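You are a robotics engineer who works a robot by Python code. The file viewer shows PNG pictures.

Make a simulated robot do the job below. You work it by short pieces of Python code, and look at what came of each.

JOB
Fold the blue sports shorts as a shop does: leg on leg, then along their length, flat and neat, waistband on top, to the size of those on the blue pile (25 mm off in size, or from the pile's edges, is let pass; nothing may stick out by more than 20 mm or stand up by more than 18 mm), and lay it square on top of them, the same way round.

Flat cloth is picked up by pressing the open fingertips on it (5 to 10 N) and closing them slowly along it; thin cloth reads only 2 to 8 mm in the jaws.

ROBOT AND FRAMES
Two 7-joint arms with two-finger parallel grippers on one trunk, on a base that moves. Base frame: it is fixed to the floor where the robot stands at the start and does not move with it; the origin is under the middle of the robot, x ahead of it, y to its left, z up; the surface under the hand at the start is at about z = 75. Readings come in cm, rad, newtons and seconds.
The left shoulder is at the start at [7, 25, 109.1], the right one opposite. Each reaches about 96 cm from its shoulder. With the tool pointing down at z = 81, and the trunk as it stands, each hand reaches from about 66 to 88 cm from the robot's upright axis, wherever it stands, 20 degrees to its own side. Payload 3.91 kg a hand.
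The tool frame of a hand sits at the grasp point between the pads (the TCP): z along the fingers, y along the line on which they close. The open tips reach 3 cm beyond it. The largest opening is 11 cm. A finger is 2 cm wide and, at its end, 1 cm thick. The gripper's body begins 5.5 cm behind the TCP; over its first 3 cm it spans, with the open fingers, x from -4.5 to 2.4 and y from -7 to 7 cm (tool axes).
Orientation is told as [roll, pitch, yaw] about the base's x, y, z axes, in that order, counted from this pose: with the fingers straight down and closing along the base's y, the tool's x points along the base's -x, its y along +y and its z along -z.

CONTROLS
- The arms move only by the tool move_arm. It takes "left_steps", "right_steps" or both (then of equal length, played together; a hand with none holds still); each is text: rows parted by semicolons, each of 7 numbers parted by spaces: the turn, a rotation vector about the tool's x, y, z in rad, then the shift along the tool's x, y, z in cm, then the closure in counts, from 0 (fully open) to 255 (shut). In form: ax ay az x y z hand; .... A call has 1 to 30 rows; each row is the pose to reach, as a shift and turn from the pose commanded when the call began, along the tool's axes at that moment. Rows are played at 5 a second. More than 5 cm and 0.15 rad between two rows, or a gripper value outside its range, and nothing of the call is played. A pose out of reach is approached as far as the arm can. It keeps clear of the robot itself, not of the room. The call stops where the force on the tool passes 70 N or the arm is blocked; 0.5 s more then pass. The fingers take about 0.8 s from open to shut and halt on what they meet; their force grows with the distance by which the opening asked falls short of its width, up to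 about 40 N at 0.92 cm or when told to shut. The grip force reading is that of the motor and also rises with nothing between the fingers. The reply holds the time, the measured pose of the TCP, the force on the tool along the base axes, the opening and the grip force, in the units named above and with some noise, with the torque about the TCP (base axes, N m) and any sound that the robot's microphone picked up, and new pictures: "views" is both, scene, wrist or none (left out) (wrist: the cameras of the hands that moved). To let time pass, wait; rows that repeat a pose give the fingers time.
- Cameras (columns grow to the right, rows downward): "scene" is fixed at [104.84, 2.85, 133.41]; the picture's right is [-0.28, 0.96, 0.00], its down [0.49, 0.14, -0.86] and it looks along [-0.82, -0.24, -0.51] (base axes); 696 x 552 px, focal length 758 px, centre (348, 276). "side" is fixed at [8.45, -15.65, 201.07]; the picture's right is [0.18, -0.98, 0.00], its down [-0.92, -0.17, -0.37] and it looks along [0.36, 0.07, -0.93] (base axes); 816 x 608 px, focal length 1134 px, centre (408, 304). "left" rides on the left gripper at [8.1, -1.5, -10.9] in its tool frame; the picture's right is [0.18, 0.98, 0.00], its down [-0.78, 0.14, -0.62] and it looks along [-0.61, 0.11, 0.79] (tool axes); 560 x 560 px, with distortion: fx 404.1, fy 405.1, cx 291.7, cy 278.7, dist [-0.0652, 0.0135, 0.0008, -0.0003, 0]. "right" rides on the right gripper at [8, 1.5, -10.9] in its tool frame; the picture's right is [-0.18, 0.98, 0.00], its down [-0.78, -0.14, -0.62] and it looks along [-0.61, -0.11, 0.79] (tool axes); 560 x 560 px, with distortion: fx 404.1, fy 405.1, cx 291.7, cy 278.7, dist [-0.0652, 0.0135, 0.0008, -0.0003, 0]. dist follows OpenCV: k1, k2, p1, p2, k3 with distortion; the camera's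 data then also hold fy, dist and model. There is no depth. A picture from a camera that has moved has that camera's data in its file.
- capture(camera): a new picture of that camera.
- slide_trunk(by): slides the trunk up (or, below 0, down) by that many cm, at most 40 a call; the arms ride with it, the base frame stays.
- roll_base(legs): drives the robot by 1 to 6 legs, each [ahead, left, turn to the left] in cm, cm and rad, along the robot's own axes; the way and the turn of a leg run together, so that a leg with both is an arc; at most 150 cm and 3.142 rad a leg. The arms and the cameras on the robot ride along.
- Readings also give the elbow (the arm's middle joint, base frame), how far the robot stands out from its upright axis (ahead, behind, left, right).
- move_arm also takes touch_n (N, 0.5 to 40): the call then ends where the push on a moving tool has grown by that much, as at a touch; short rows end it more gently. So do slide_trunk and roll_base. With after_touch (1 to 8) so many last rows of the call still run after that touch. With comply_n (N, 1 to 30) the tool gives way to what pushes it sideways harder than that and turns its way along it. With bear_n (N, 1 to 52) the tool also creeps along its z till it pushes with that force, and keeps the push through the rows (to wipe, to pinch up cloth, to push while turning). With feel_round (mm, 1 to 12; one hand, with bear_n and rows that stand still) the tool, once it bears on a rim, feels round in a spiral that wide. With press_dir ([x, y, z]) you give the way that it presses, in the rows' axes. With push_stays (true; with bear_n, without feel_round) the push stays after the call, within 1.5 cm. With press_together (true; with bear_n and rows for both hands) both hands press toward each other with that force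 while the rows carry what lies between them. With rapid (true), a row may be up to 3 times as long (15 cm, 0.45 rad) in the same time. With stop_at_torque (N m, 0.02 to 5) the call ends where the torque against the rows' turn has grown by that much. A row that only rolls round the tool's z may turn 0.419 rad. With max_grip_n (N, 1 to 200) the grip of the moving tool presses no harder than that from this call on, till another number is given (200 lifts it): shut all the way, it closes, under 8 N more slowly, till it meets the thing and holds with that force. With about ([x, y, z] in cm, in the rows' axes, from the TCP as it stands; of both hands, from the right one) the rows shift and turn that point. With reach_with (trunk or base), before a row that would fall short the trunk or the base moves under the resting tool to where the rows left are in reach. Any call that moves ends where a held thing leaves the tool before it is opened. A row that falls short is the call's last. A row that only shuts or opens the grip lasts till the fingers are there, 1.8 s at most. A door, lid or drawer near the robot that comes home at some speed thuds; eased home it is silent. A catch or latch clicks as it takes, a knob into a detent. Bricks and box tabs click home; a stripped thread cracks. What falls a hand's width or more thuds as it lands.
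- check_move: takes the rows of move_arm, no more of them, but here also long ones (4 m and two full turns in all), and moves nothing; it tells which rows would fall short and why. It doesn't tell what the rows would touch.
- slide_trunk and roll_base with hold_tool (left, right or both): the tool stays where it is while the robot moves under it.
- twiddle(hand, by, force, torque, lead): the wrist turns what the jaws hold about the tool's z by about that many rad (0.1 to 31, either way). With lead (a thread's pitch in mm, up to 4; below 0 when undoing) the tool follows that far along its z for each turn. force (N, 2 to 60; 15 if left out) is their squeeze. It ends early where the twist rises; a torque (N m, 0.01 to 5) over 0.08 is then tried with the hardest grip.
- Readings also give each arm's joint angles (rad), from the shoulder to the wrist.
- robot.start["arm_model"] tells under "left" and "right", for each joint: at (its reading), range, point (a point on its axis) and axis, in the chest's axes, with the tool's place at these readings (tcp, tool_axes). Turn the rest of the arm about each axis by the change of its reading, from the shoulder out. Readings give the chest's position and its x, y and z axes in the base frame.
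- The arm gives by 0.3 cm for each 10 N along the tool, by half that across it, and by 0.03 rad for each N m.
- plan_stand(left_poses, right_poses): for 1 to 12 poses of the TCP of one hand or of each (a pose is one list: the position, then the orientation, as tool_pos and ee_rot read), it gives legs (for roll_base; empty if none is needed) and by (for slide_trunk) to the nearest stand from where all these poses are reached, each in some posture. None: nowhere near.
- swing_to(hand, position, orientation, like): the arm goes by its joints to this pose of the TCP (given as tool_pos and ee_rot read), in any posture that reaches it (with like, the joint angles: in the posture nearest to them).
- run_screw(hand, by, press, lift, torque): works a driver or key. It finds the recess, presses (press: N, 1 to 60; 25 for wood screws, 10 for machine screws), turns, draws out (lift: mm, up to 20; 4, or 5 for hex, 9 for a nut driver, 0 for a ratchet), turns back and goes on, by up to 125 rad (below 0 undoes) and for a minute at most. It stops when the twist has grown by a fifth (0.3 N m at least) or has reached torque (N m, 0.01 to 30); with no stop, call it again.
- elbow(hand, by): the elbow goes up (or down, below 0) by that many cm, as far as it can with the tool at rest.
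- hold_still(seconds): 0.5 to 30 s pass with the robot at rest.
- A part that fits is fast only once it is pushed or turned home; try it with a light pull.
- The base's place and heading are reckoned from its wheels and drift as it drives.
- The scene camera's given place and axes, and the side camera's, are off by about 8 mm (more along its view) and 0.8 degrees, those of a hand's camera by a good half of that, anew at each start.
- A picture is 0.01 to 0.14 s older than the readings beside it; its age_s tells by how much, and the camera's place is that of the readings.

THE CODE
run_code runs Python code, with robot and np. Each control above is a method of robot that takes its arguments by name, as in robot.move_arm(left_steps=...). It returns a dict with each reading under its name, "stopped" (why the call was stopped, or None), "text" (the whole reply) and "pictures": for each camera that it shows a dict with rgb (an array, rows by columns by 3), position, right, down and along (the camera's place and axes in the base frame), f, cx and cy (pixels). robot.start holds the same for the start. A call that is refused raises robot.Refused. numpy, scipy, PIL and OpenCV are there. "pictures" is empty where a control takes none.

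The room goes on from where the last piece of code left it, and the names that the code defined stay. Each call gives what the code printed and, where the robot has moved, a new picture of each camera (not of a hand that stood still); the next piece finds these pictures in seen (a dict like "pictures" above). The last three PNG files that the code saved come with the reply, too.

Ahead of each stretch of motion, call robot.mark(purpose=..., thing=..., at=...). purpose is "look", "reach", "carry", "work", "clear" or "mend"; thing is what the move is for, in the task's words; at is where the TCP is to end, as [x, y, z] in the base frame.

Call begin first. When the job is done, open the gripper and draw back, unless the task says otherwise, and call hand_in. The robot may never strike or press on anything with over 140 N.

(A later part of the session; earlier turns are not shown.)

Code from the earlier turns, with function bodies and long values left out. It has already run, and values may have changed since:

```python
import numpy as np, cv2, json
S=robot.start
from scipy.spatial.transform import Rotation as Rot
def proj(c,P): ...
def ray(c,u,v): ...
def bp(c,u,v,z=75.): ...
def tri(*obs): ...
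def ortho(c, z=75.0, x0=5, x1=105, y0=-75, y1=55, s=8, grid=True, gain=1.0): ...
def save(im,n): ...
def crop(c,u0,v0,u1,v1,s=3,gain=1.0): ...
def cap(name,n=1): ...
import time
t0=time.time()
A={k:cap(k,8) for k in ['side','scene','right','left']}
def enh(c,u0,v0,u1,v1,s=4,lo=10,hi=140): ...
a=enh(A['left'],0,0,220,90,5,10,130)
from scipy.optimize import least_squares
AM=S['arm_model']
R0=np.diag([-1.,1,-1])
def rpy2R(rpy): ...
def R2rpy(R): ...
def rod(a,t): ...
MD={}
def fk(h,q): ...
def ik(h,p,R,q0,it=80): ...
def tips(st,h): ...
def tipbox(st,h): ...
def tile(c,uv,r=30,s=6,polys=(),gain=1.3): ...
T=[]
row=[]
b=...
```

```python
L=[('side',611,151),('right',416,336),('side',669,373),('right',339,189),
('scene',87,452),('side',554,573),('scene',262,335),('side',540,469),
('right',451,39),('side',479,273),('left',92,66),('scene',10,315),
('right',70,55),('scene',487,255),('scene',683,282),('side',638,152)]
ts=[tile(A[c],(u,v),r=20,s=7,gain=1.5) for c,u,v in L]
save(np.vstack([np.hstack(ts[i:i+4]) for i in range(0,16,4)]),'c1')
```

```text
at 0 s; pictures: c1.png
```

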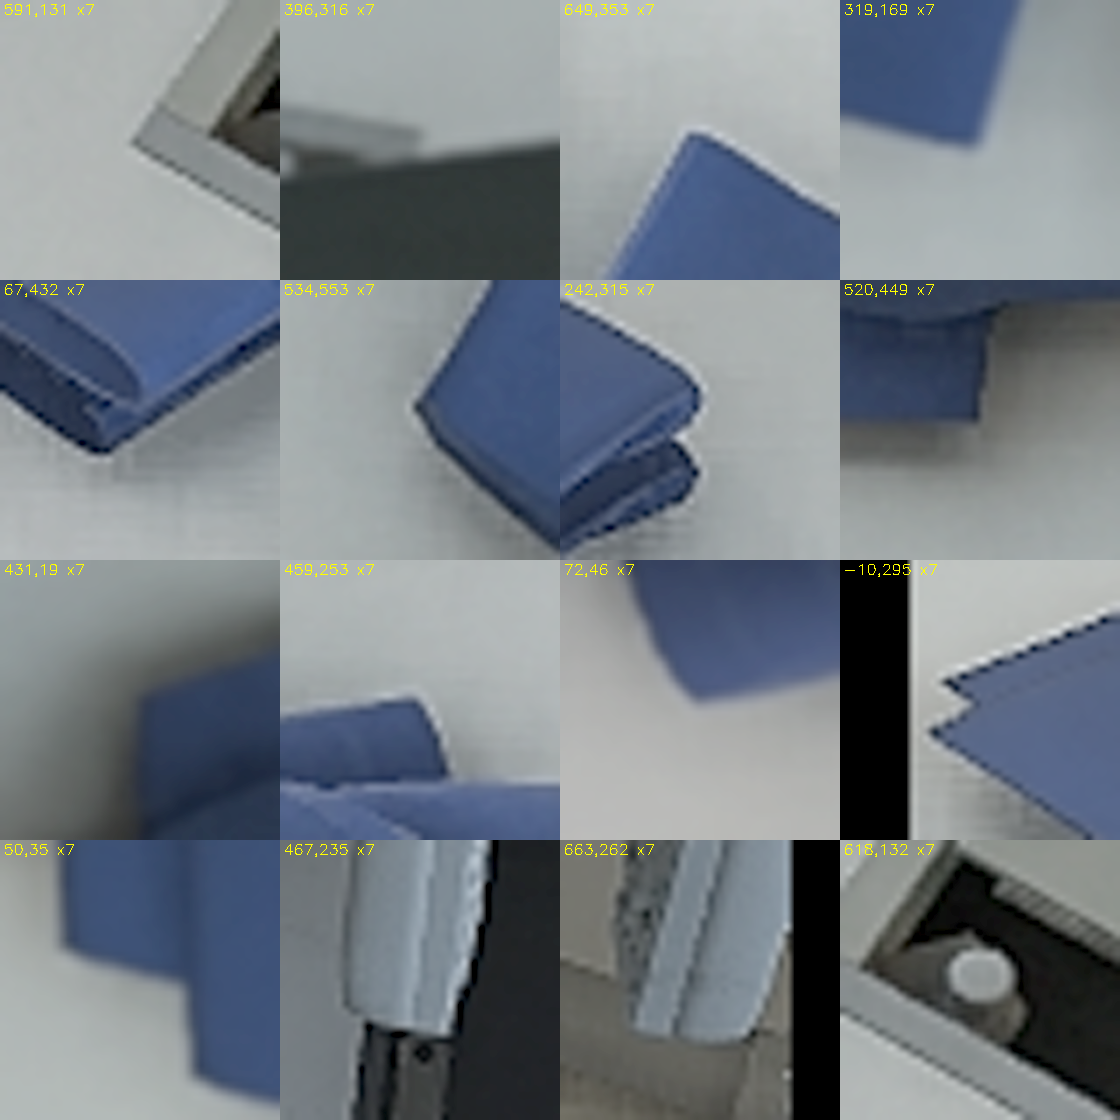

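```python
CAL={k:np.zeros(6) for k in ('side','scene','left','right')}
def cc(name,c,x=None):
    x=CAL[name] if x is None else x
    B=np.stack([c['right'],c['down'],c['along']],1)
    B2=B@Rot.from_rotvec(x[:3]).as_matrix()
    d=dict(c); d['position']=c['position']+B@x[3:]; d['right'],d['down'],d['along']=B2.T
    return d
def tp(st,h,l): return np.array(st[h+'_tool_pos'])+rpy2R(st[h+'_ee_rot'])@np.array(l,float)
# observations: (cam, camdict, uv, key)   key -> free point name, or ('known',P,group)
OBS=[]
def K(cam,c,uv,P,g=None,sig=1.5): OBS.append((cam,c,np.array(uv,float),('K',np.array(P,float),g),sig))
def F(cam,c,uv,n,sig=1.2): OBS.append((cam,c,np.array(uv,float),('F',n),sig))
K('side',A['side'],(328.9,147),tp(S,'left',(.9,-6,3)),'L0')
K('side',A['side'],(207.4,116.8),tp(S,'left',(0,5.5,3)),'L0')
K('side',A['side'],(693.5,416.8),tp(S,'right',(.9,6,3)),'R0')
K('scene',A['scene'],(483.5,261.5),tp(S,'left',(-.9,-6,3)),'L0')
K('scene',A['scene'],(681.5,290),tp(S,'left',(-.9,6,3)),'L0')
K('scene',A['scene'],(40.6,122.3),tp(S,'right',(0,-5.5,3)),'R0')
K('scene',A['scene'],(146.7,134.7),tp(S,'right',(0,6.5,3)),'R0')
K('left',A['left'],(153,178.5),tp(S,'left',(.9,-5.5,3)),None,2)
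K('left',A['left'],(154.3,223.5),tp(S,'left',(-.9,-5.5,3)),None,2)
K('left',A['left'],(436,224.5),tp(S,'left',(.9,5.5,3)),None,2)
K('left',A['left'],(419,262),tp(S,'left',(-.9,5.5,3)),None,2)
K('right',A['right'],(142.3,227.3),tp(S,'right',(.9,-5.5,3)),None,2)
K('right',A['right'],(160.7,265.5),tp(S,'right',(-.9,-5.5,3)),None,2)
K('right',A['right'],(435.5,178.5),tp(S,'right',(.9,5.5,3)),None,2)
K('right',A['right'],(434.7,223.5),tp(S,'right',(-.9,5.5,3)),None,2)
F('side',A['side'],(609.4,151),'hatch'); F('right',A['right'],(416.5,334.3),'hatch')
F('side',A['side'],(667.5,371.3),'pFL'); F('right',A['right'],(338.3,190),'pFL'); F('scene',A['scene'],(86.5,449),'pFL')
F('side',A['side'],(552.7,570.3),'pNL'); F('scene',A['scene'],(261.5,330.5),'pNL',2)
F('side',A['side'],(539.3,468.8),'hem'); F('right',A['right'],(450.4,38),'hem')
F('side',A['side'],(478.2,272.2),'wc'); F('left',A['left'],(91.1,66),'wc')
F('scene',A['scene'],(2.2,319.1),'pH1'); F('right',A['right'],(77.2,68.4),'pH1')
F('scene',A['scene'],(4,312),'pH2'); F('right',A['right'],(58.5,49.9),'pH2')
ZP={'hatch':(75.15,.5),'pH2':(75.5,.6)}
def solve(verbose=True):
    names=list(CAL); pts=sorted({o[3][1] for o in OBS if o[3][0]=='F'}); gs=sorted({o[3][2] for o in OBS if o[3][0]=='K' and o[3][2]})
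    p0=[tri(*[(o[1],*o[2]) for o in OBS if o[3][0]=='F' and o[3][1]==n])[0] for n in pts]
    x0=np.r_[np.zeros(24),np.ravel(p0),np.zeros(3*len(gs))]
    def res(x):
        r=[]; P=x[24:24+3*len(pts)].reshape(-1,3); G=x[24+3*len(pts):].reshape(-1,3)
        for cam,c,uv,k,sig in OBS:
            i=names.index(cam); d=cc(cam,c,x[6*i:6*i+6])
            X=P[pts.index(k[1])] if k[0]=='F' else k[1]+(G[gs.index(k[2])] if k[2] else 0)
            r+=list((proj(d,X)-uv)/sig)
        for i,n in enumerate(names):
            s=1 if i<2 else .55
            r+=list(x[6*i:6*i+3]/(.012*s))+list(x[6*i+3:6*i+6]/(np.array([.8,.8,1.5])*s))
        r+=list(G.ravel()/.25)
        for n,(z,s) in ZP.items(): r.append((P[pts.index(n),2]-z)/s)
        return np.array(r)
    o=least_squares(res,x0,loss='soft_l1',f_scale=2); x=o.x
    for i,n in enumerate(names): CAL[n]=x[6*i:6*i+6].copy()
    PT=dict(zip(pts,x[24:24+3*len(pts)].reshape(-1,3)))
    if verbose:
        np.set_printoptions(precision=2,suppress=True,linewidth=160)
        for n in names: print(n,np.degrees(CAL[n][:3]),CAL[n][3:])
        for n in PT: print(n,PT[n])
        print(dict(zip(gs,x[24+3*len(pts):].reshape(-1,3))))
        print(np.round(o.fun[:2*len(OBS)],1))
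    return PT
PT=solve()
```

```text
side [-0.11  0.35 -0.02] [ 0.21 -0.21  0.61]
scene [-0.2   0.79 -0.84] [ 0.27 -1.3   1.36]
left [0.13 0.03 0.2 ] [-0.17  0.2   0.15]
right [-0.36 -0.09  0.13] [ 0.31 -0.23  0.74]
hatch [ 82.25 -28.94  74.91]
hem [ 40.26 -25.77  75.74]
pFL [ 53.87 -38.56  76.9 ]
pH1 [ 35.88 -62.44  76.67]
pH2 [ 33.95 -63.71  76.22]
pNL [ 29.18 -28.57  77.47]
wc [ 62.17 -15.33  76.91]
{'L0': array([ 0.03,  0.05, -0.25]), 'R0': array([ 0.04,  0.04, -0.01])}
[-0.3 -0.8  0.3  0.5 -0.   0.1  0.2 -0.8 -0.3  0.3 -0.2 -0.4  0.1  0.3 -0.1  0.7 -0.1 -0.7 -0.2  0.4  0.2 -0.2  0.4  0.2 -0.1 -0.4  0.1  0.3 -0.2 -0.5 -0.1
  0.4 -0.   0.6 -0.1 -0.  -0.1  0.  -0.  -0.   0.2 -0.   0.4  0.1  0.   0.1  0.   0.1  0.2 -0.3  0.2 -0.3  0.   0.  -0.   0.   0.1  0.4 -0.1 -0. ]
at 0 s; pictures: none, as the robot has not moved
```

```python
C={k:cc(k,A[k]) for k in A}
e1=[bp(C['side'],0,312),bp(C['side'],428,607),bp(C['scene'],0,161),bp(C['scene'],695,498)]
print(np.array(e1))
E=np.array(e1)[:,:2]; m=E.mean(0); d=np.linalg.svd(E-m)[2][0]; d*=np.sign(d[1])
TH=-np.arctan2(d[0],d[1]); print(np.degrees(TH))
RT=Rot.from_euler('z',TH).as_matrix()
def T2B(p): return np.asarray(p,float)@RT.T
def B2T(p): return np.asarray(p,float)@RT
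print(B2T(e1))
for n in PT: print(n,B2T(PT[n]))
def toT(c):
    d=dict(c)
    for k in ('position','right','down','along'): d[k]=B2T(c[k])
    return d
CT={k:toT(C[k]) for k in C}
print('pNR',bp(CT['scene'],131,262,77.5))
kw=dict(x0=25,x1=75,y0=-55,y1=30,s=13,gain=1.5)
save(ortho(CT['side'],77,**kw),'c1'); save(ortho(CT['scene'],77.2,**kw),'c2'); save(ortho(CT['right'],77.2,**kw),'c3')
```

```text
[[ 47.66  39.54  75.  ]
 [ 23.31 -16.11  75.  ]
 [-12.39 -99.83  75.  ]
 [ 40.38  22.98  75.  ]]
-23.289780664973808
[[ 28.14  55.16  75.  ]
 [ 27.78  -5.58  75.  ]
 [ 28.1  -96.6   75.  ]
 [ 28.    37.07  75.  ]]
hatch [86.99  5.94 74.91]
hem [47.17 -7.75 75.74]
pFL [ 64.73 -14.12  76.9 ]
pH1 [ 57.64 -43.17  76.67]
pH2 [ 56.37 -45.1   76.22]
pNL [ 38.1  -14.71  77.47]
wc [63.17 10.5  76.91]
pNR [ 38.24 -41.5   77.5 ]
at 0 s; pictures: c1.png, c2.png, c3.png
```

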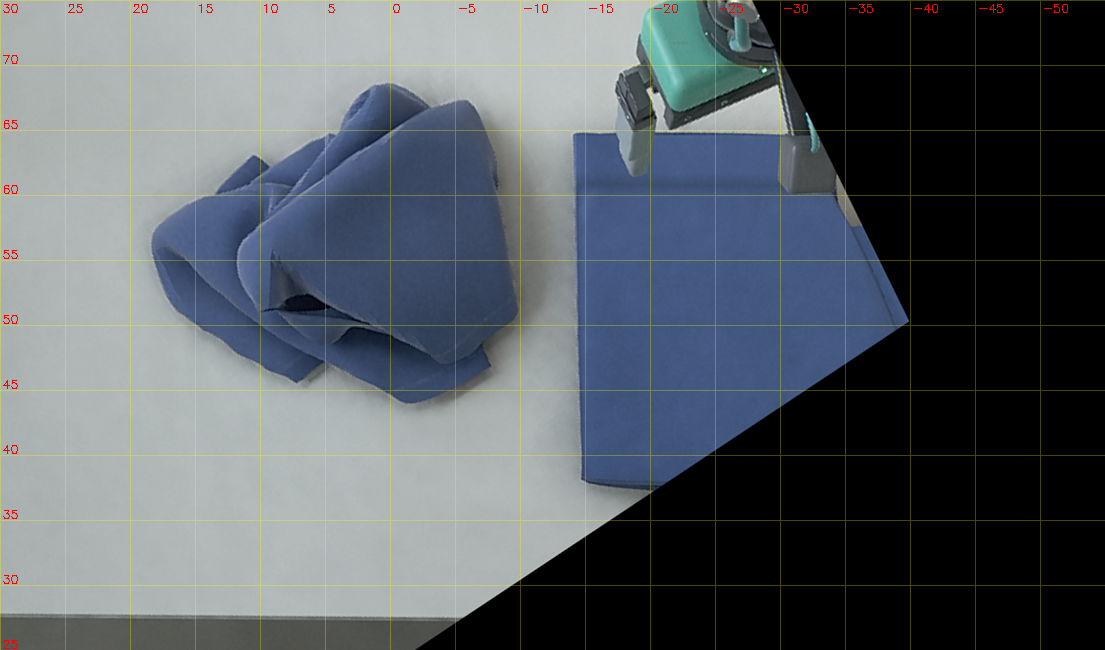

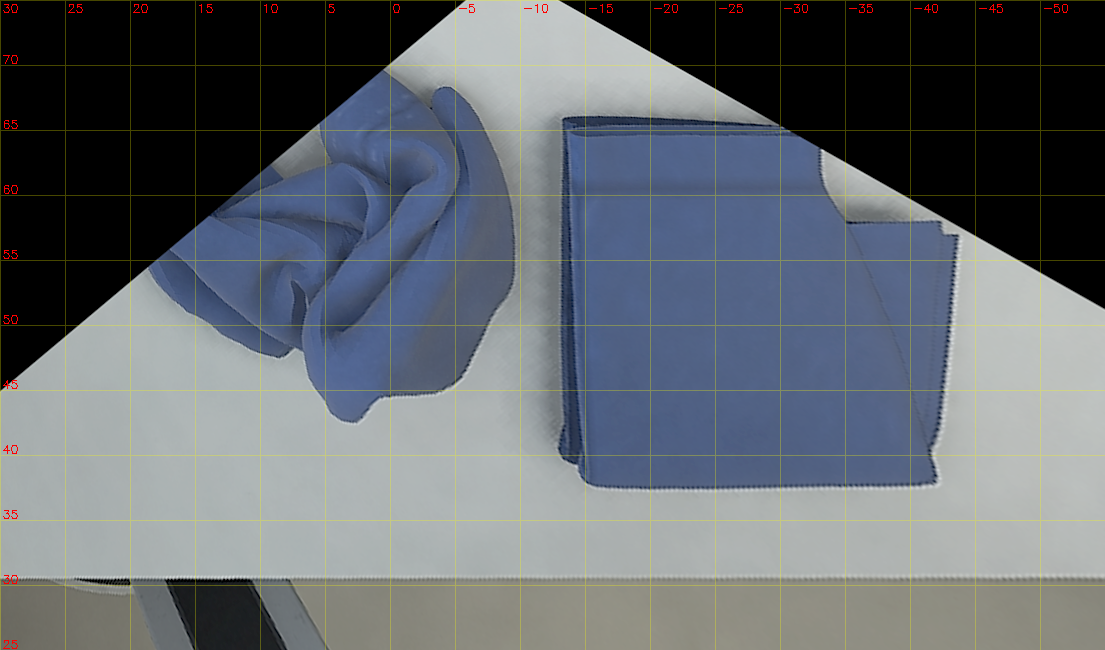

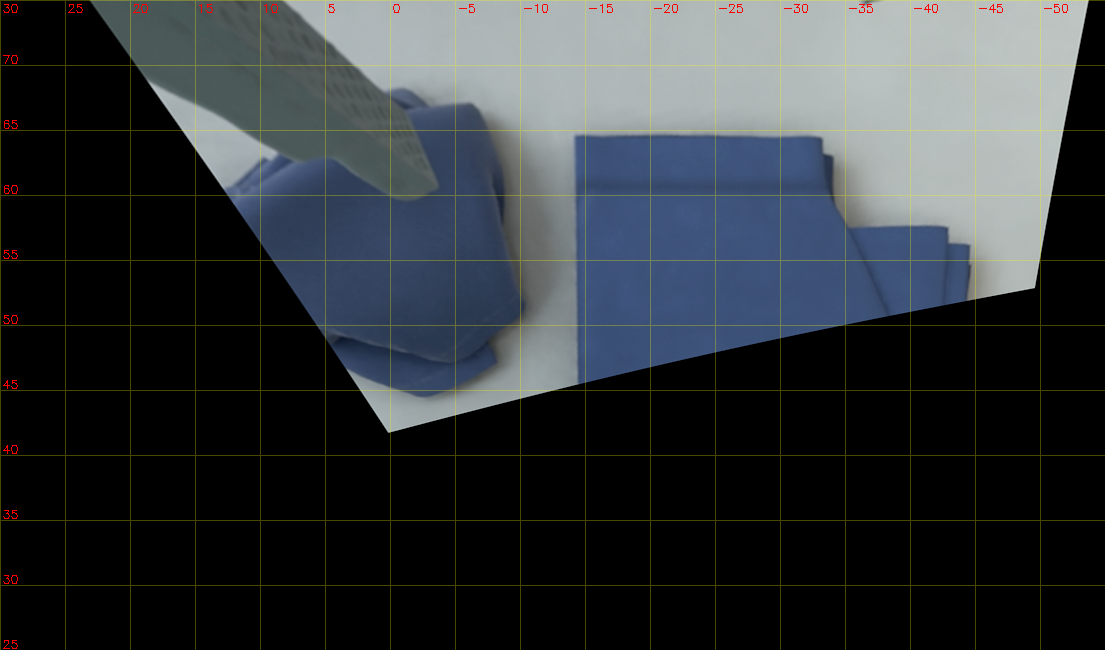

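```python
from scipy.spatial.transform import Slerp
from scipy.interpolate import PchipInterpolator, CubicSpline
ST=dict(S); GR={'left':0,'right':0}
def upd(r):
    for k,v in r.items():
        if k!='pictures': ST[k]=v
    return r
def pose(h): return np.array(ST[h+'_tool_pos'],float),rpy2R(ST[h+'_ee_rot'])
def g_of(w): return int(round(np.clip(255*(1-w/11.),0,255)))
def Ry(yaw,pitch=0,roll=0): return rpy2R([roll,pitch,yaw])
def RTy(yaw,pitch=0,roll=0): return RT@rpy2R([roll,pitch,yaw])
def mkpath(h,wps,ts=None):
    p0,Rr=pose(h); P=[p0]; Rs=[Rr]; G=[GR[h]]
    for w in wps:
        P.append(P[-1] if w[0] is None else np.array(w[0],float))
        Rs.append(Rs[-1] if len(w)<2 or w[1] is None else w[1]); G.append(G[-1] if len(w)<3 or w[2] is None else w[2])
    P=np.array(P); RR=Rot.from_matrix(np.array(Rs))
    seg=np.array([max(np.linalg.norm(P[i+1]-P[i]),30*(RR[i+1]*RR[i].inv()).magnitude(),1e-3) for i in range(len(P)-1)])
    return P,RR,np.array(G,float),seg
def plan(left=None,right=None,step=3.5,n=None,ease=True,lin=False):
    D={h:mkpath(h,w) for h,w in (('left',left),('right',right)) if w}
    segs=[d[3] for d in D.values()]
    same=len({len(s) for s in segs})==1
    tot=np.max(segs,0).sum() if same else max(s.sum() for s in segs)
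    if n is None: n=int(np.ceil(tot/step))+(2 if ease else 0)
    n=max(n,1)
    if ease and n>=4:
        k=min(3,n//2); v=np.ones(n); ramp=(np.arange(k)+1)/(k+1); v[:k]=ramp; v[-k:]=np.minimum(v[-k:],ramp[::-1])
    else: v=np.ones(n)
    s=np.cumsum(v)/v.sum(); s[-1]=1
    out={}
    for h,(P,RR,G,seg) in D.items():
        sg=np.max(segs,0) if same else seg
        t=np.r_[0,np.cumsum(sg)]/sg.sum(); t[-1]=1
        pp=np.stack([np.interp(s,t,P[:,j]) for j in range(3)],1) if (lin or len(P)==2) else PchipInterpolator(t,P)(s)
        out[h]=list(zip(pp,Slerp(t,RR)(s).as_matrix(),np.interp(s,t,G)))
    return out
def rows(h,seq,base=None):
    p0,Rr=base if base is not None else pose(h); L=[]
    for p,R,g in seq:
        rv=Rot.from_matrix(Rr.T@R).as_rotvec(); d=Rr.T@(p-p0)
        L.append('%.4f %.4f %.4f %.3f %.3f %.3f %d'%(*rv,*d,int(round(g))))
    return '; '.join(L)
def chk(pl):
    kw={}
    for h,seq in pl.items():
        if len(seq)>30: seq=[seq[i] for i in np.linspace(0,len(seq)-1,30).round().astype(int)]
        kw[h+'_steps']=rows(h,seq)
    r=robot.check_move(**kw); print(r['text']); return r
def brief(r):
    s='t=%.1f stopped=%s'%(r['t'],r['stopped'])
    for h in ('left','right'):
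        s+='\n %s T%s B%s rpy%s F%s w=%.2f gf=%.1f'%(h[0],np.round(B2T(r[h+'_tool_pos']),1),np.round(r[h+'_tool_pos'],1),np.round(r[h+'_ee_rot'],2),r[h+'_wrist_force'],r[h+'_grip_width'],r[h+'_grasp_force'])
    print(s)
    ex=[l for l in r['text'].split('\n') if not any(l.startswith(k) for k in ('t:','left_','right_','trunk travel','robot x','stands out','chest ','at '))]
    if ex: print(' | '.join(ex))
def play(pl,quiet=False,**kw):
    n=len(next(iter(pl.values()))); nc=int(np.ceil(n/30)); idx=np.linspace(0,n,nc+1).round().astype(int)
    for a,b in zip(idx[:-1],idx[1:]):
        r=upd(robot.move_arm(**{h+'_steps':rows(h,seq[a:b]) for h,seq in pl.items()},**kw))
        for h,seq in pl.items(): GR[h]=int(round(seq[b-1][2]))
        if r['stopped']: break
    if not quiet: brief(r)
    return r
def go(left=None,right=None,step=3.5,n=None,ease=True,lin=False,**kw): return play(plan(left,right,step,n,ease,lin),**kw)
pl=plan(left=[([63.5,-13.5,92],Ry(.25),g_of(5)),([62,-14,78],Ry(.25),g_of(5))])
chk(pl)
pl=plan(left=[([62,-14,78],Ry(.25)),([60,-5,110],Ry(.8)),([55,5,135],Ry(1.2))]); chk(pl)
```

```text
every row is in reach
every row is in reach
at 0 s; pictures: scene, side
```

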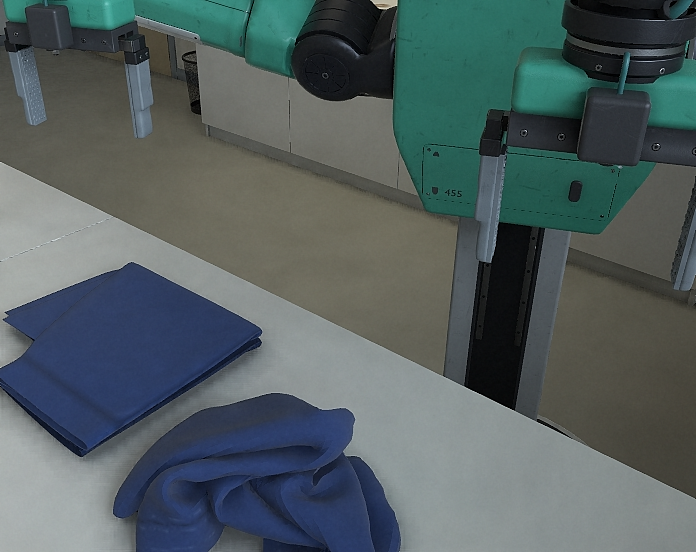

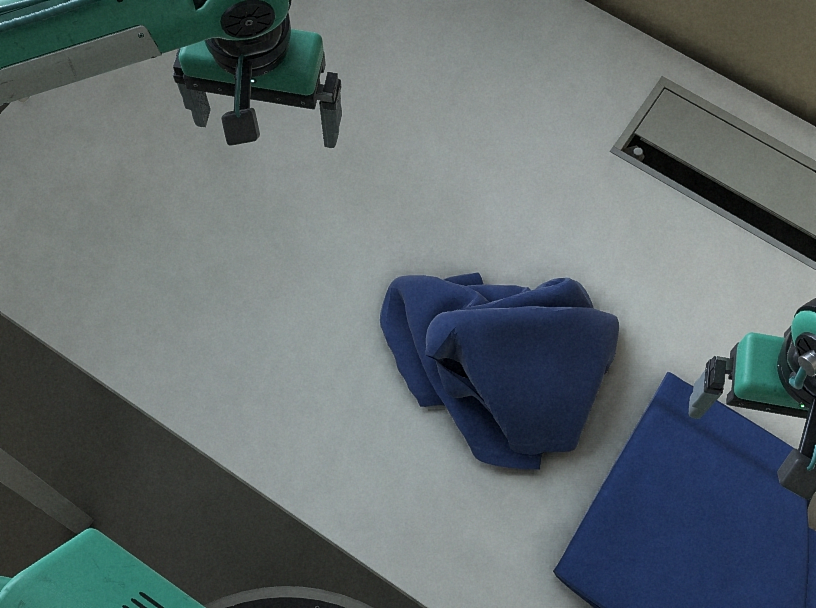

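```python
robot.mark(purpose='reach',thing='waistband corner of the blue sports shorts',at=[62,-14,78])
r=go(left=[([62,-8,101],Ry(.15),g_of(7)),([63.5,-13.5,89],Ry(.25),g_of(5.5))])
L1=cap('left',4); ST1=dict(ST)
save(enh(L1,0,0,560,420,2,0,170),'c1')
save(ortho(cc('left',L1),76.5,x0=50,x1=72,y0=-30,y1=0,s=30,gain=1.5),'c2')
```

```text
t=3.6 stopped=None
 l T[63.6 12.7 89.1] B[ 63.4 -13.4  89.1] rpy[ 0.   -0.    0.25] F[-0.2, 0.3, -0.3] w=5.50 gf=0.1
 r T[ 53.4 -22.5 109.8] B[ 40.1 -41.7 109.8] rpy[ 0.  0. -0.] F[0.4, -0.3, 0.0] w=11.00 gf=0.1
left joints allow a turn about the tool's z of: [4.363, -1.571]
at 4 s; pictures: scene, left, side, c1.png, c2.png
```

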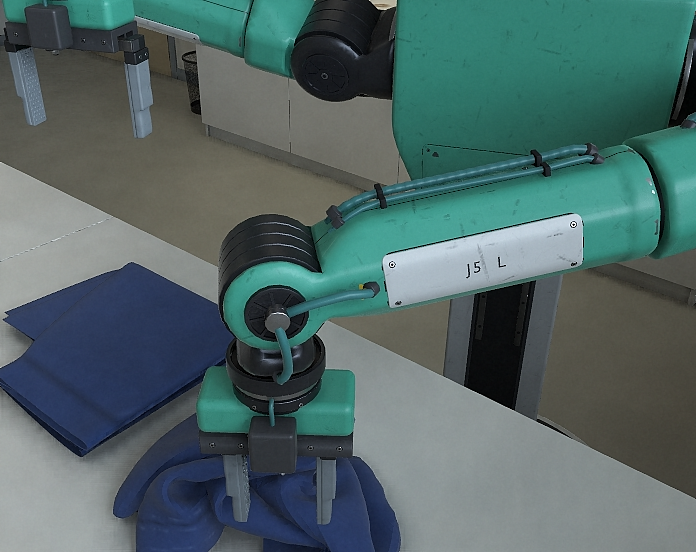

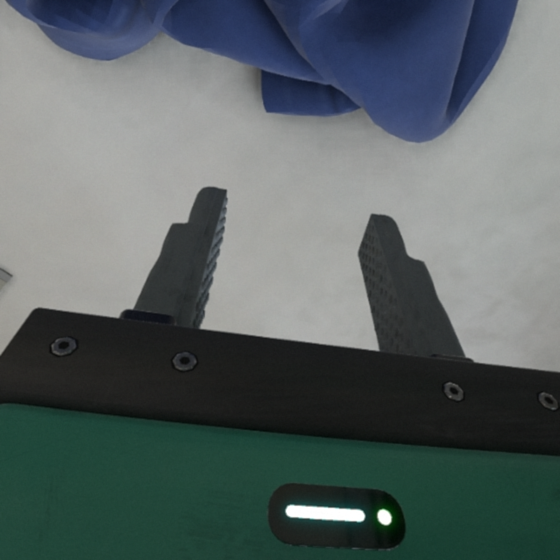

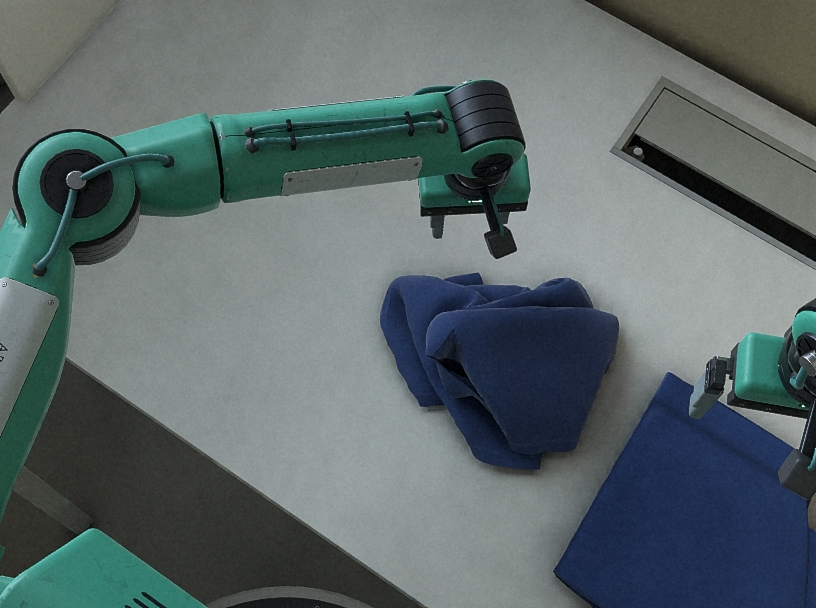

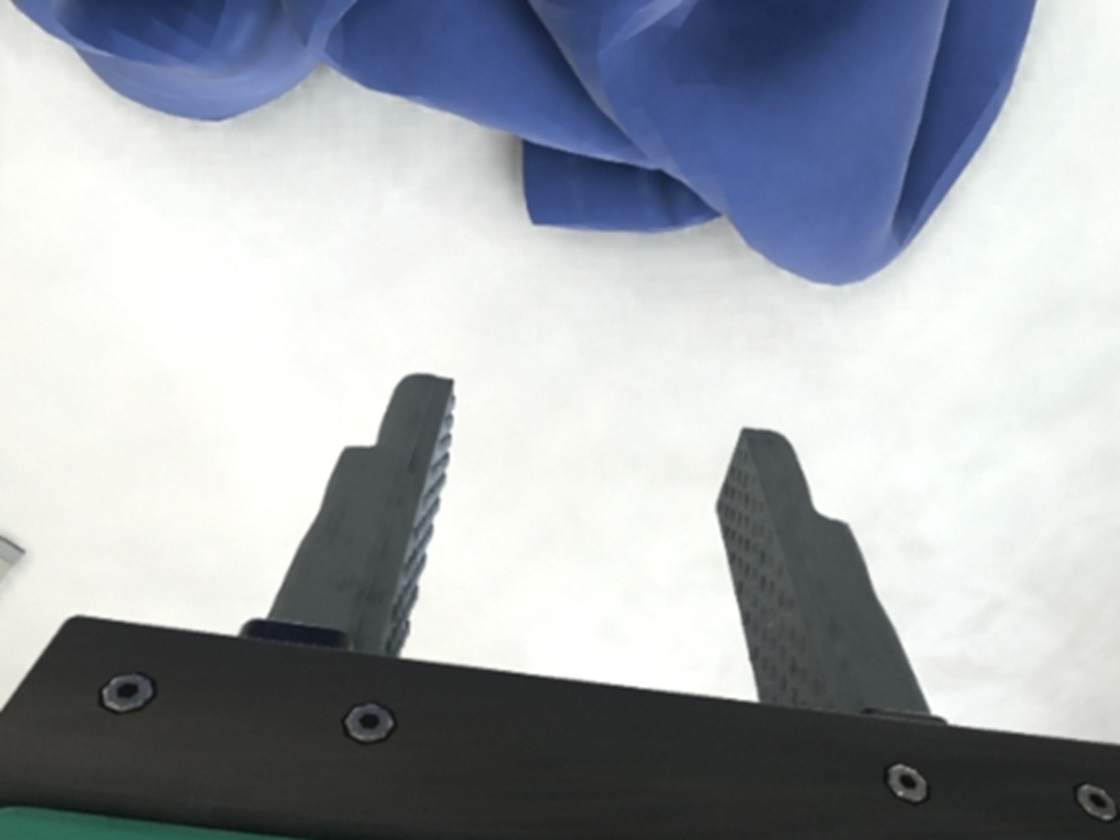

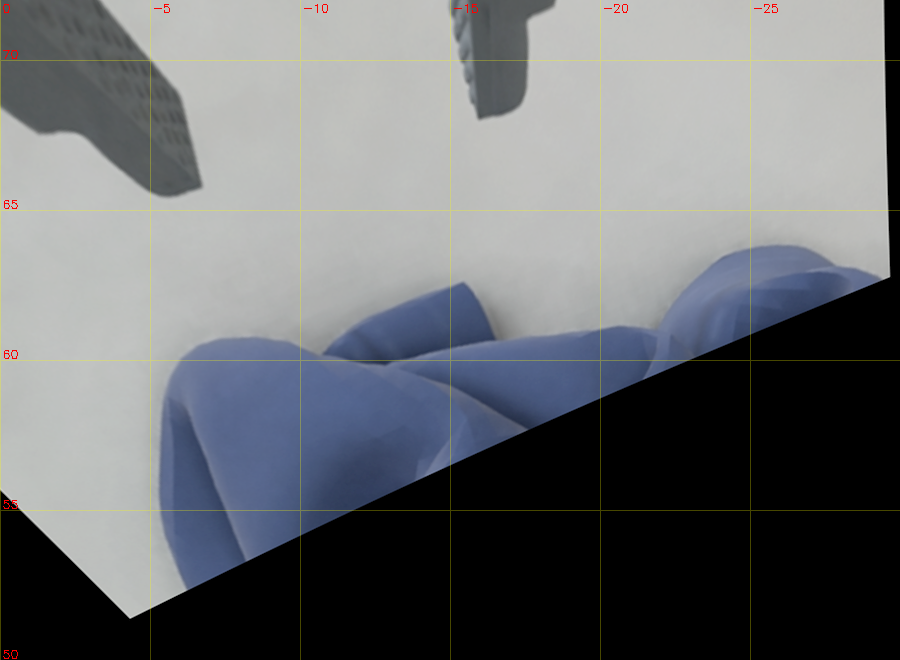

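```python
F('left',L1,(265.8,112),'wc'); F('left',L1,(12.5,275.5),'hatch')
K('left',L1,(226.5,189),tp(ST1,'left',(.9,-2.75,3)),None,2)
K('left',L1,(371.5,214),tp(ST1,'left',(.9,2.75,3)),None,2)
K('left',L1,(358,254),tp(ST1,'left',(-.9,2.75,3)),None,2)
K('scene',seen['scene'],(241,521.5),tp(ST1,'left',(-.9,-3.25,3)),'L1')
K('scene',seen['scene'],(323.5,524),tp(ST1,'left',(-.9,3.25,3)),'L1')
K('side',seen['side'],(437,237),tp(ST1,'left',(.9,3.25,3)),'L1')
PT=solve()
C={k:cc(k,A[k]) for k in A}; c1=cc('left',L1)
# fold edge above the corner: overlay L1 outline points at several heights on the side and start-left pictures
pts=[(200,46),(230,58),(262,68),(300,78),(328,84),(360,107),(385,128),(420,141),(330,115),(300,115),(266,112),(262,80)]
ims=[]
for c,box in ((C['side'],(390,255,540,315)),(C['left'],(20,20,170,80))):
    im=np.ascontiguousarray(enh(c,*box,8,10,150))
    for z,col in ((76,(255,0,0)),(78,(0,255,0)),(80,(255,255,0)),(82,(255,0,255))):
        for u,v in pts:
            q=(proj(c,bp(c1,u,v,z))-box[:2]+.5)*8; cv2.circle(im,tuple(q.astype(int).tolist()),3,col,-1)
    ims.append(im)
save(np.vstack(ims),'c1')
```

```text
side [ 0.17  0.42 -0.04] [0.18 0.21 0.67]
scene [-0.32  0.8  -0.71] [ 0.15 -1.52  1.36]
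left [-0.14  0.24  0.06] [-0.25  0.11  0.23]
right [-0.74 -0.12  0.15] [ 0.32 -0.32  0.73]
hatch [ 82.53 -29.01  75.16]
hem [ 40.46 -25.85  75.85]
pFL [ 54.01 -38.61  77.14]
pH1 [ 36.05 -62.37  76.9 ]
pH2 [ 34.13 -63.64  76.43]
pNL [ 29.38 -28.63  77.62]
wc [ 62.66 -15.44  76.46]
{'L0': array([ 0.07, -0.06, -0.16]), 'L1': array([ 0.06,  0.22, -0.14]), 'R0': array([0.07, 0.01, 0.08])}
[-0.2 -0.7  0.3  0.7 -0.1  0.3  0.2 -0.6 -0.   0.3 -0.3 -0.2  0.1  0.3 -0.1  0.5 -0.3 -0.9  0.4  0.7  0.6  0.1  0.4  0.1 -0.  -0.5  0.1  0.3 -0.2 -0.6 -0.2
 -0.1 -0.   0.8 -0.2  0.1 -0.   0.1 -0.1 -0.   0.2 -0.   0.3  0.   0.   0.2  0.   0.1  0.3 -0.4 -0.   0.7  0.1  0.  -0.1  0.1  0.2  0.5 -0.2 -0.   0.3 -0.5
  0.1 -0.4  0.1  0.8 -0.8  0.  -0.4 -0.9  0.1 -0.2 -0.4 -0.1 -0.  -0.1]
at 4 s; pictures: c1.png
```

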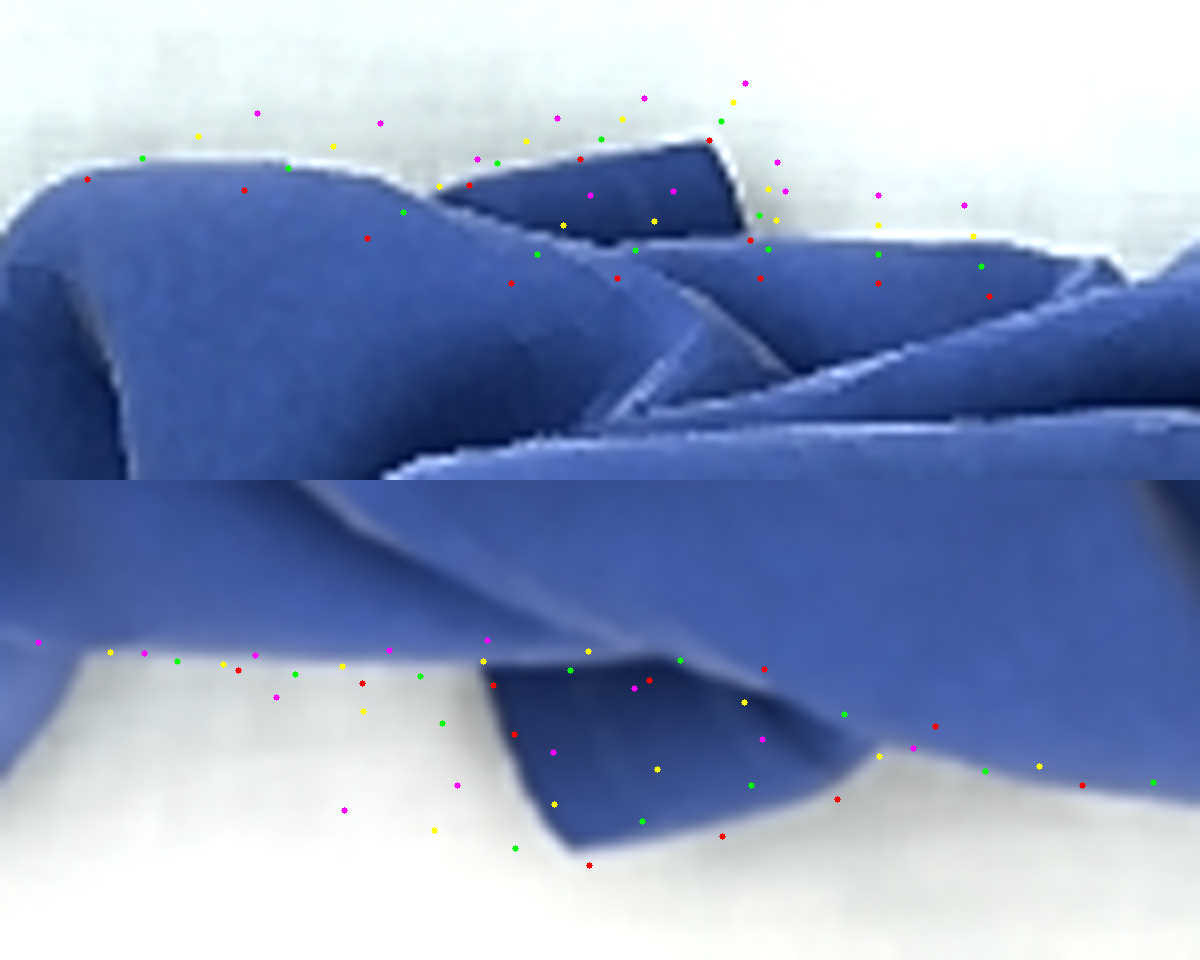

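```python
Rg=Ry(.4); w=np.array([-.92,-.39,0]); G=np.array([60.9,-14.9,0])
robot.mark(purpose='reach',thing='waistband corner of the blue sports shorts',at=[60.9,-14.9,78])
g0=g_of(4.8)
r=go(left=[(G-2.0*w+[0,0,83.5],Rg,g0),(G-1.3*w+[0,0,81],Rg,g0),(G+[0,0,80.0],Rg,g0)],step=2.2,views='wrist')
save(r['pictures']['left']['rgb'],'c1')
r=go(left=[(G+[0,0,77.2],Rg,g0)],n=6,ease=False,touch_n=4,views='wrist')
save(r['pictures']['left']['rgb'],'c2')
```

```text
t=5.5 stopped=None
 l T[61.8 10.4 80. ] B[ 60.9 -14.9  80. ] rpy[0.  0.  0.4] F[0.2, 0.2, 0.1] w=4.80 gf=0.1
 r T[ 53.4 -22.5 109.8] B[ 40.1 -41.7 109.8] rpy[ 0.  0. -0.] F[0.2, 0.2, 0.0] w=11.00 gf=0.0
left joints allow a turn about the tool's z of: [4.538, -1.396]
t=6.9 stopped=stopped in row 5 (left hand): the force on the tool changed by as much as was asked; the commanded pose now lies on the row's line, as far along as the tool got
 l T[61.8 10.4 78.9] B[ 60.9 -14.9  78.9] rpy[ 0.  -0.   0.4] F[0.9, 0.1, 2.4] w=4.80 gf=0.1
 r T[ 53.3 -22.5 109.9] B[ 40.1 -41.7 109.9] rpy[ 0.  0. -0.] F[0.4, -0.2, -0.2] w=11.00 gf=0.1
left joints allow a turn about the tool's z of: [4.538, -1.396] | stopped in row 5 (left hand): the force on the tool changed by as much as was asked; the commanded pose now lies on the row's line, as far along as the tool got
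at 7 s; pictures: scene, left, side, c1.png, c2.png
```

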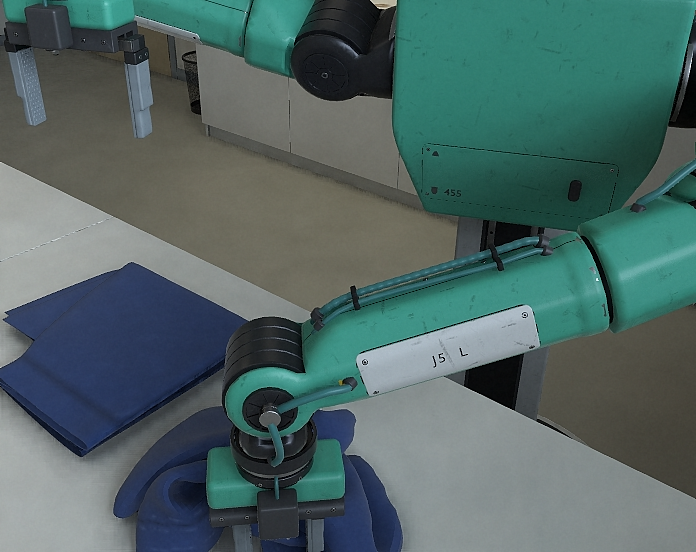

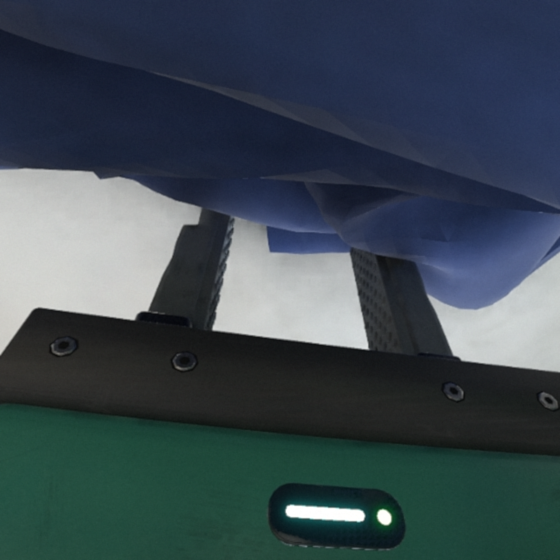

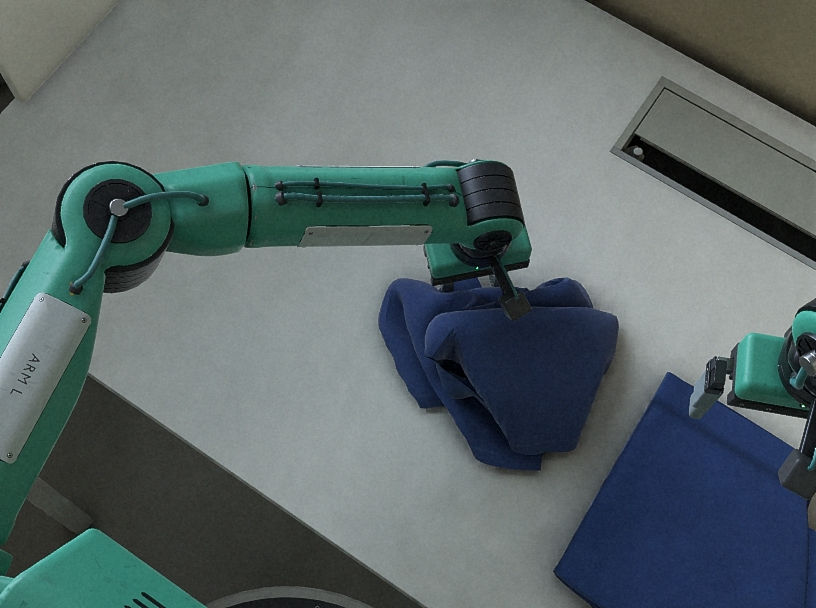

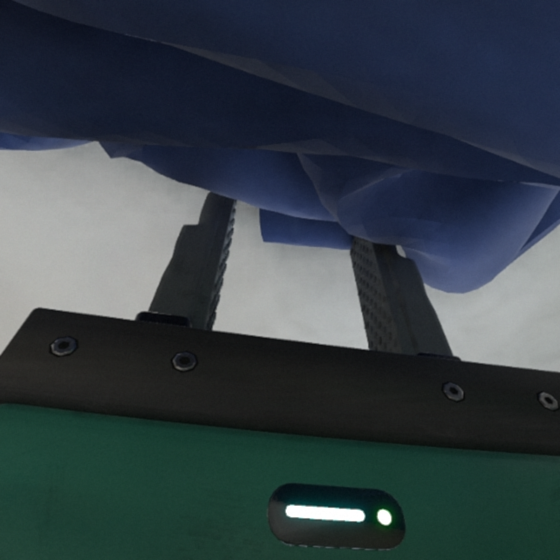

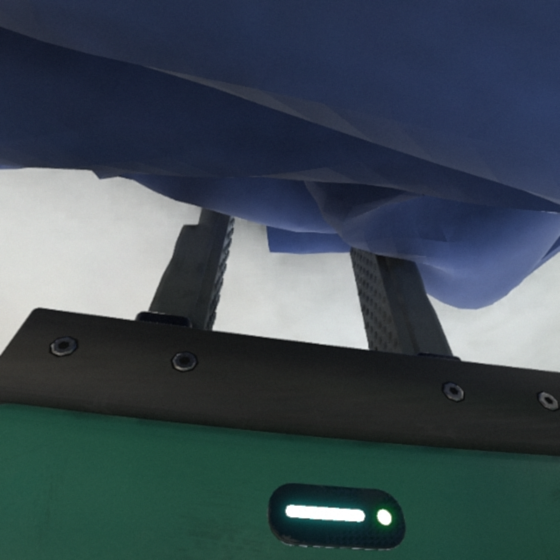

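```python
def pinch(hands,n=8,pre=4,bear=7,post=2,**kw):
    k={}
    for h in hands:
        gs=[GR[h]]*pre+list(np.linspace(GR[h],255,n+1)[1:].round().astype(int))+[255]*post
        k[h+'_steps']='; '.join('0 0 0 0 0 0 %d'%g for g in gs); GR[h]=255
    r=upd(robot.move_arm(bear_n=bear,**k,**kw)); brief(r); return r
r=pinch(['left'])
```

```text
t=15.1 stopped=None
 l T[61.8 10.4 78.8] B[ 60.9 -14.9  78.8] rpy[-0.  -0.   0.4] F[-0.1, 0.8, 7.3] w=0.94 gf=39.5
 r T[ 53.3 -22.5 109.9] B[ 40.1 -41.7 109.9] rpy[ 0.  0. -0.] F[0.6, -0.3, -0.4] w=11.00 gf=0.1
left joints allow a turn about the tool's z of: [4.538, -1.396]
at 15 s; pictures: scene, left, side
```

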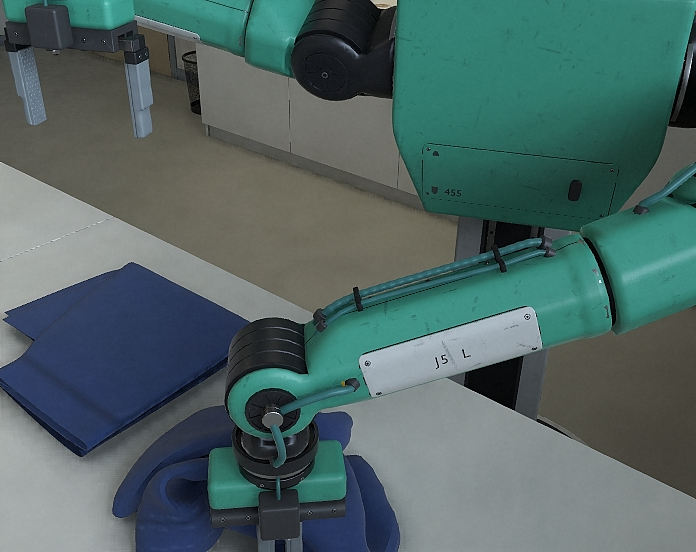

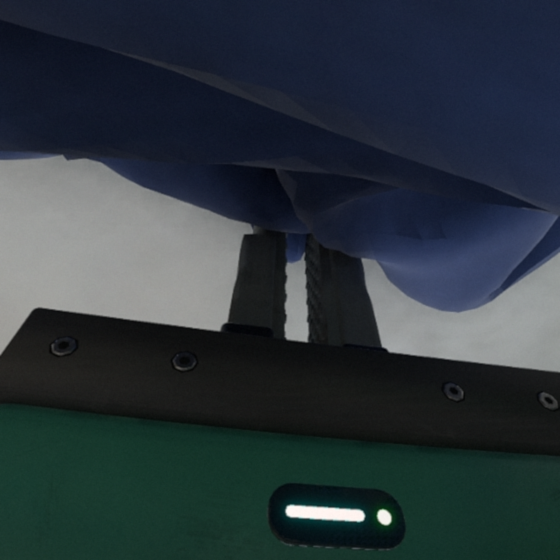

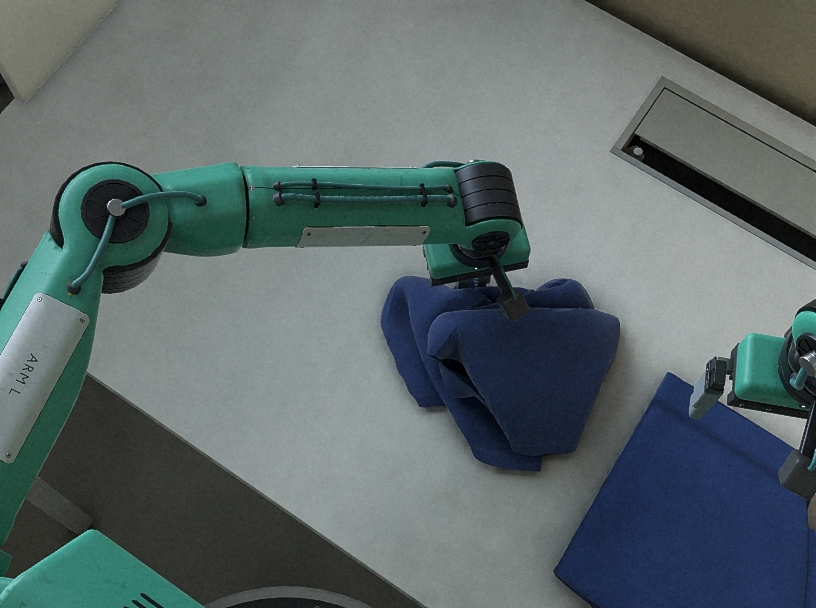

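```python
robot.mark(purpose='work',thing='blue sports shorts: lift by the waistband corner to hang them out',at=[56,5,124])
pl=plan(left=[([63.5,-12,83],Ry(.4)),([64,-3,97],Ry(.7)),([56,5,124],Ry(1.16))],step=2.4)
chk(pl); r=play(pl); print(ST['left_joint angles'])
```

```text
every row is in reach
t=20.9 stopped=None
 l T[ 49.5  26.7 123.8] B[ 56.    5.  123.8] rpy[0.   0.   1.16] F[0.2, 0.0, -2.0] w=0.90 gf=38.3
 r T[ 53.4 -22.5 109.8] B[ 40.2 -41.7 109.8] rpy[ 0.    0.01 -0.  ] F[0.6, 0.1, -0.3] w=11.00 gf=0.0
left joints allow a turn about the tool's z of: [5.236, -1.222]
[2.248, 0.321, -1.682, 1.358, 2.183, -1.808, 2.236]
at 21 s; pictures: scene, left, side
```

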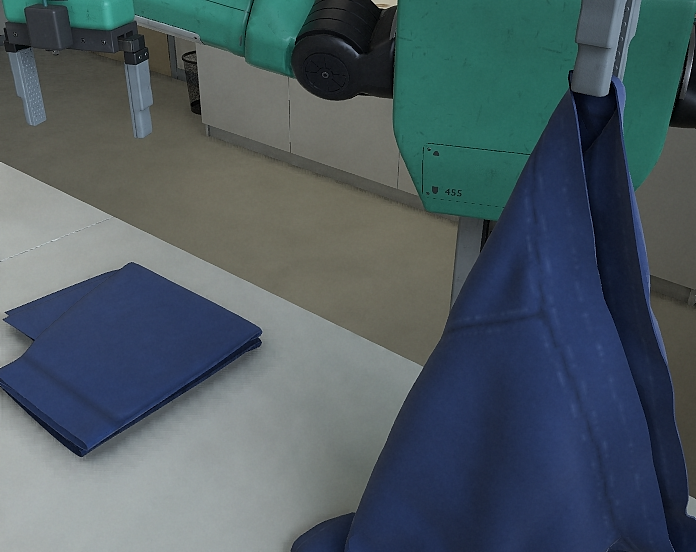

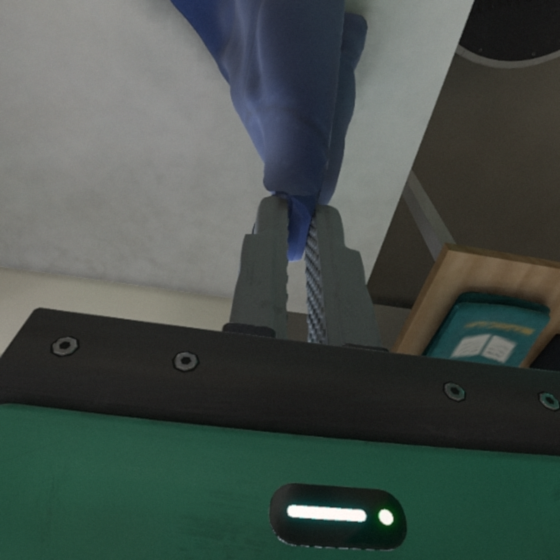

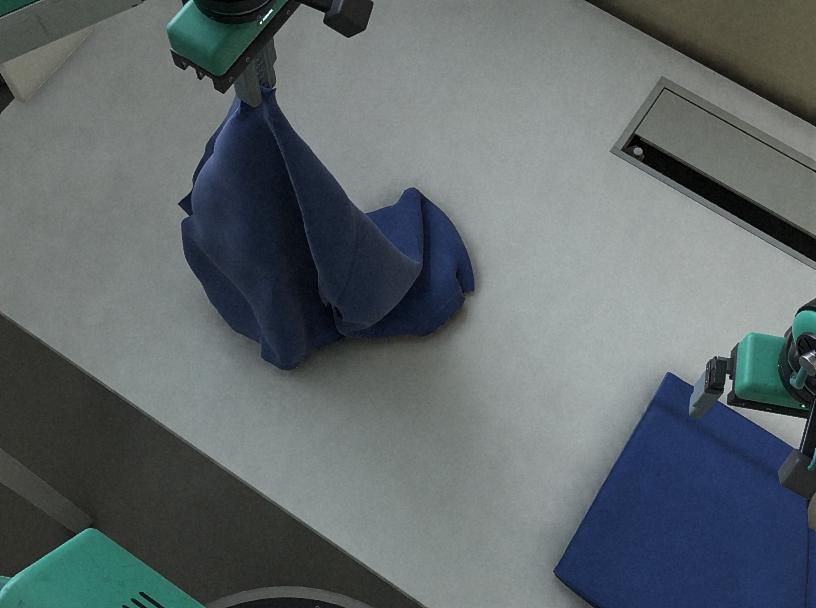

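```python
robot.mark(purpose='work',thing='blue sports shorts: lift by the waistband corner to hang them out',at=[56,5,147])
r=upd(robot.slide_trunk(by=23)); brief(r); print(r['chest position'])
```

```text
t=24.6 stopped=None
 l T[ 49.6  26.7 146.6] B[ 56.1   4.9 146.6] rpy[0.   0.   1.16] F[0.6, 0.2, -2.4] w=0.90 gf=37.9
 r T[ 53.5 -22.5 132.8] B[ 40.2 -41.8 132.8] rpy[ 0.    0.01 -0.  ] F[0.4, -0.1, -0.3] w=11.00 gf=0.0
[0.45, -0.19, 132.05]
at 25 s; pictures: scene, right, left, side
```

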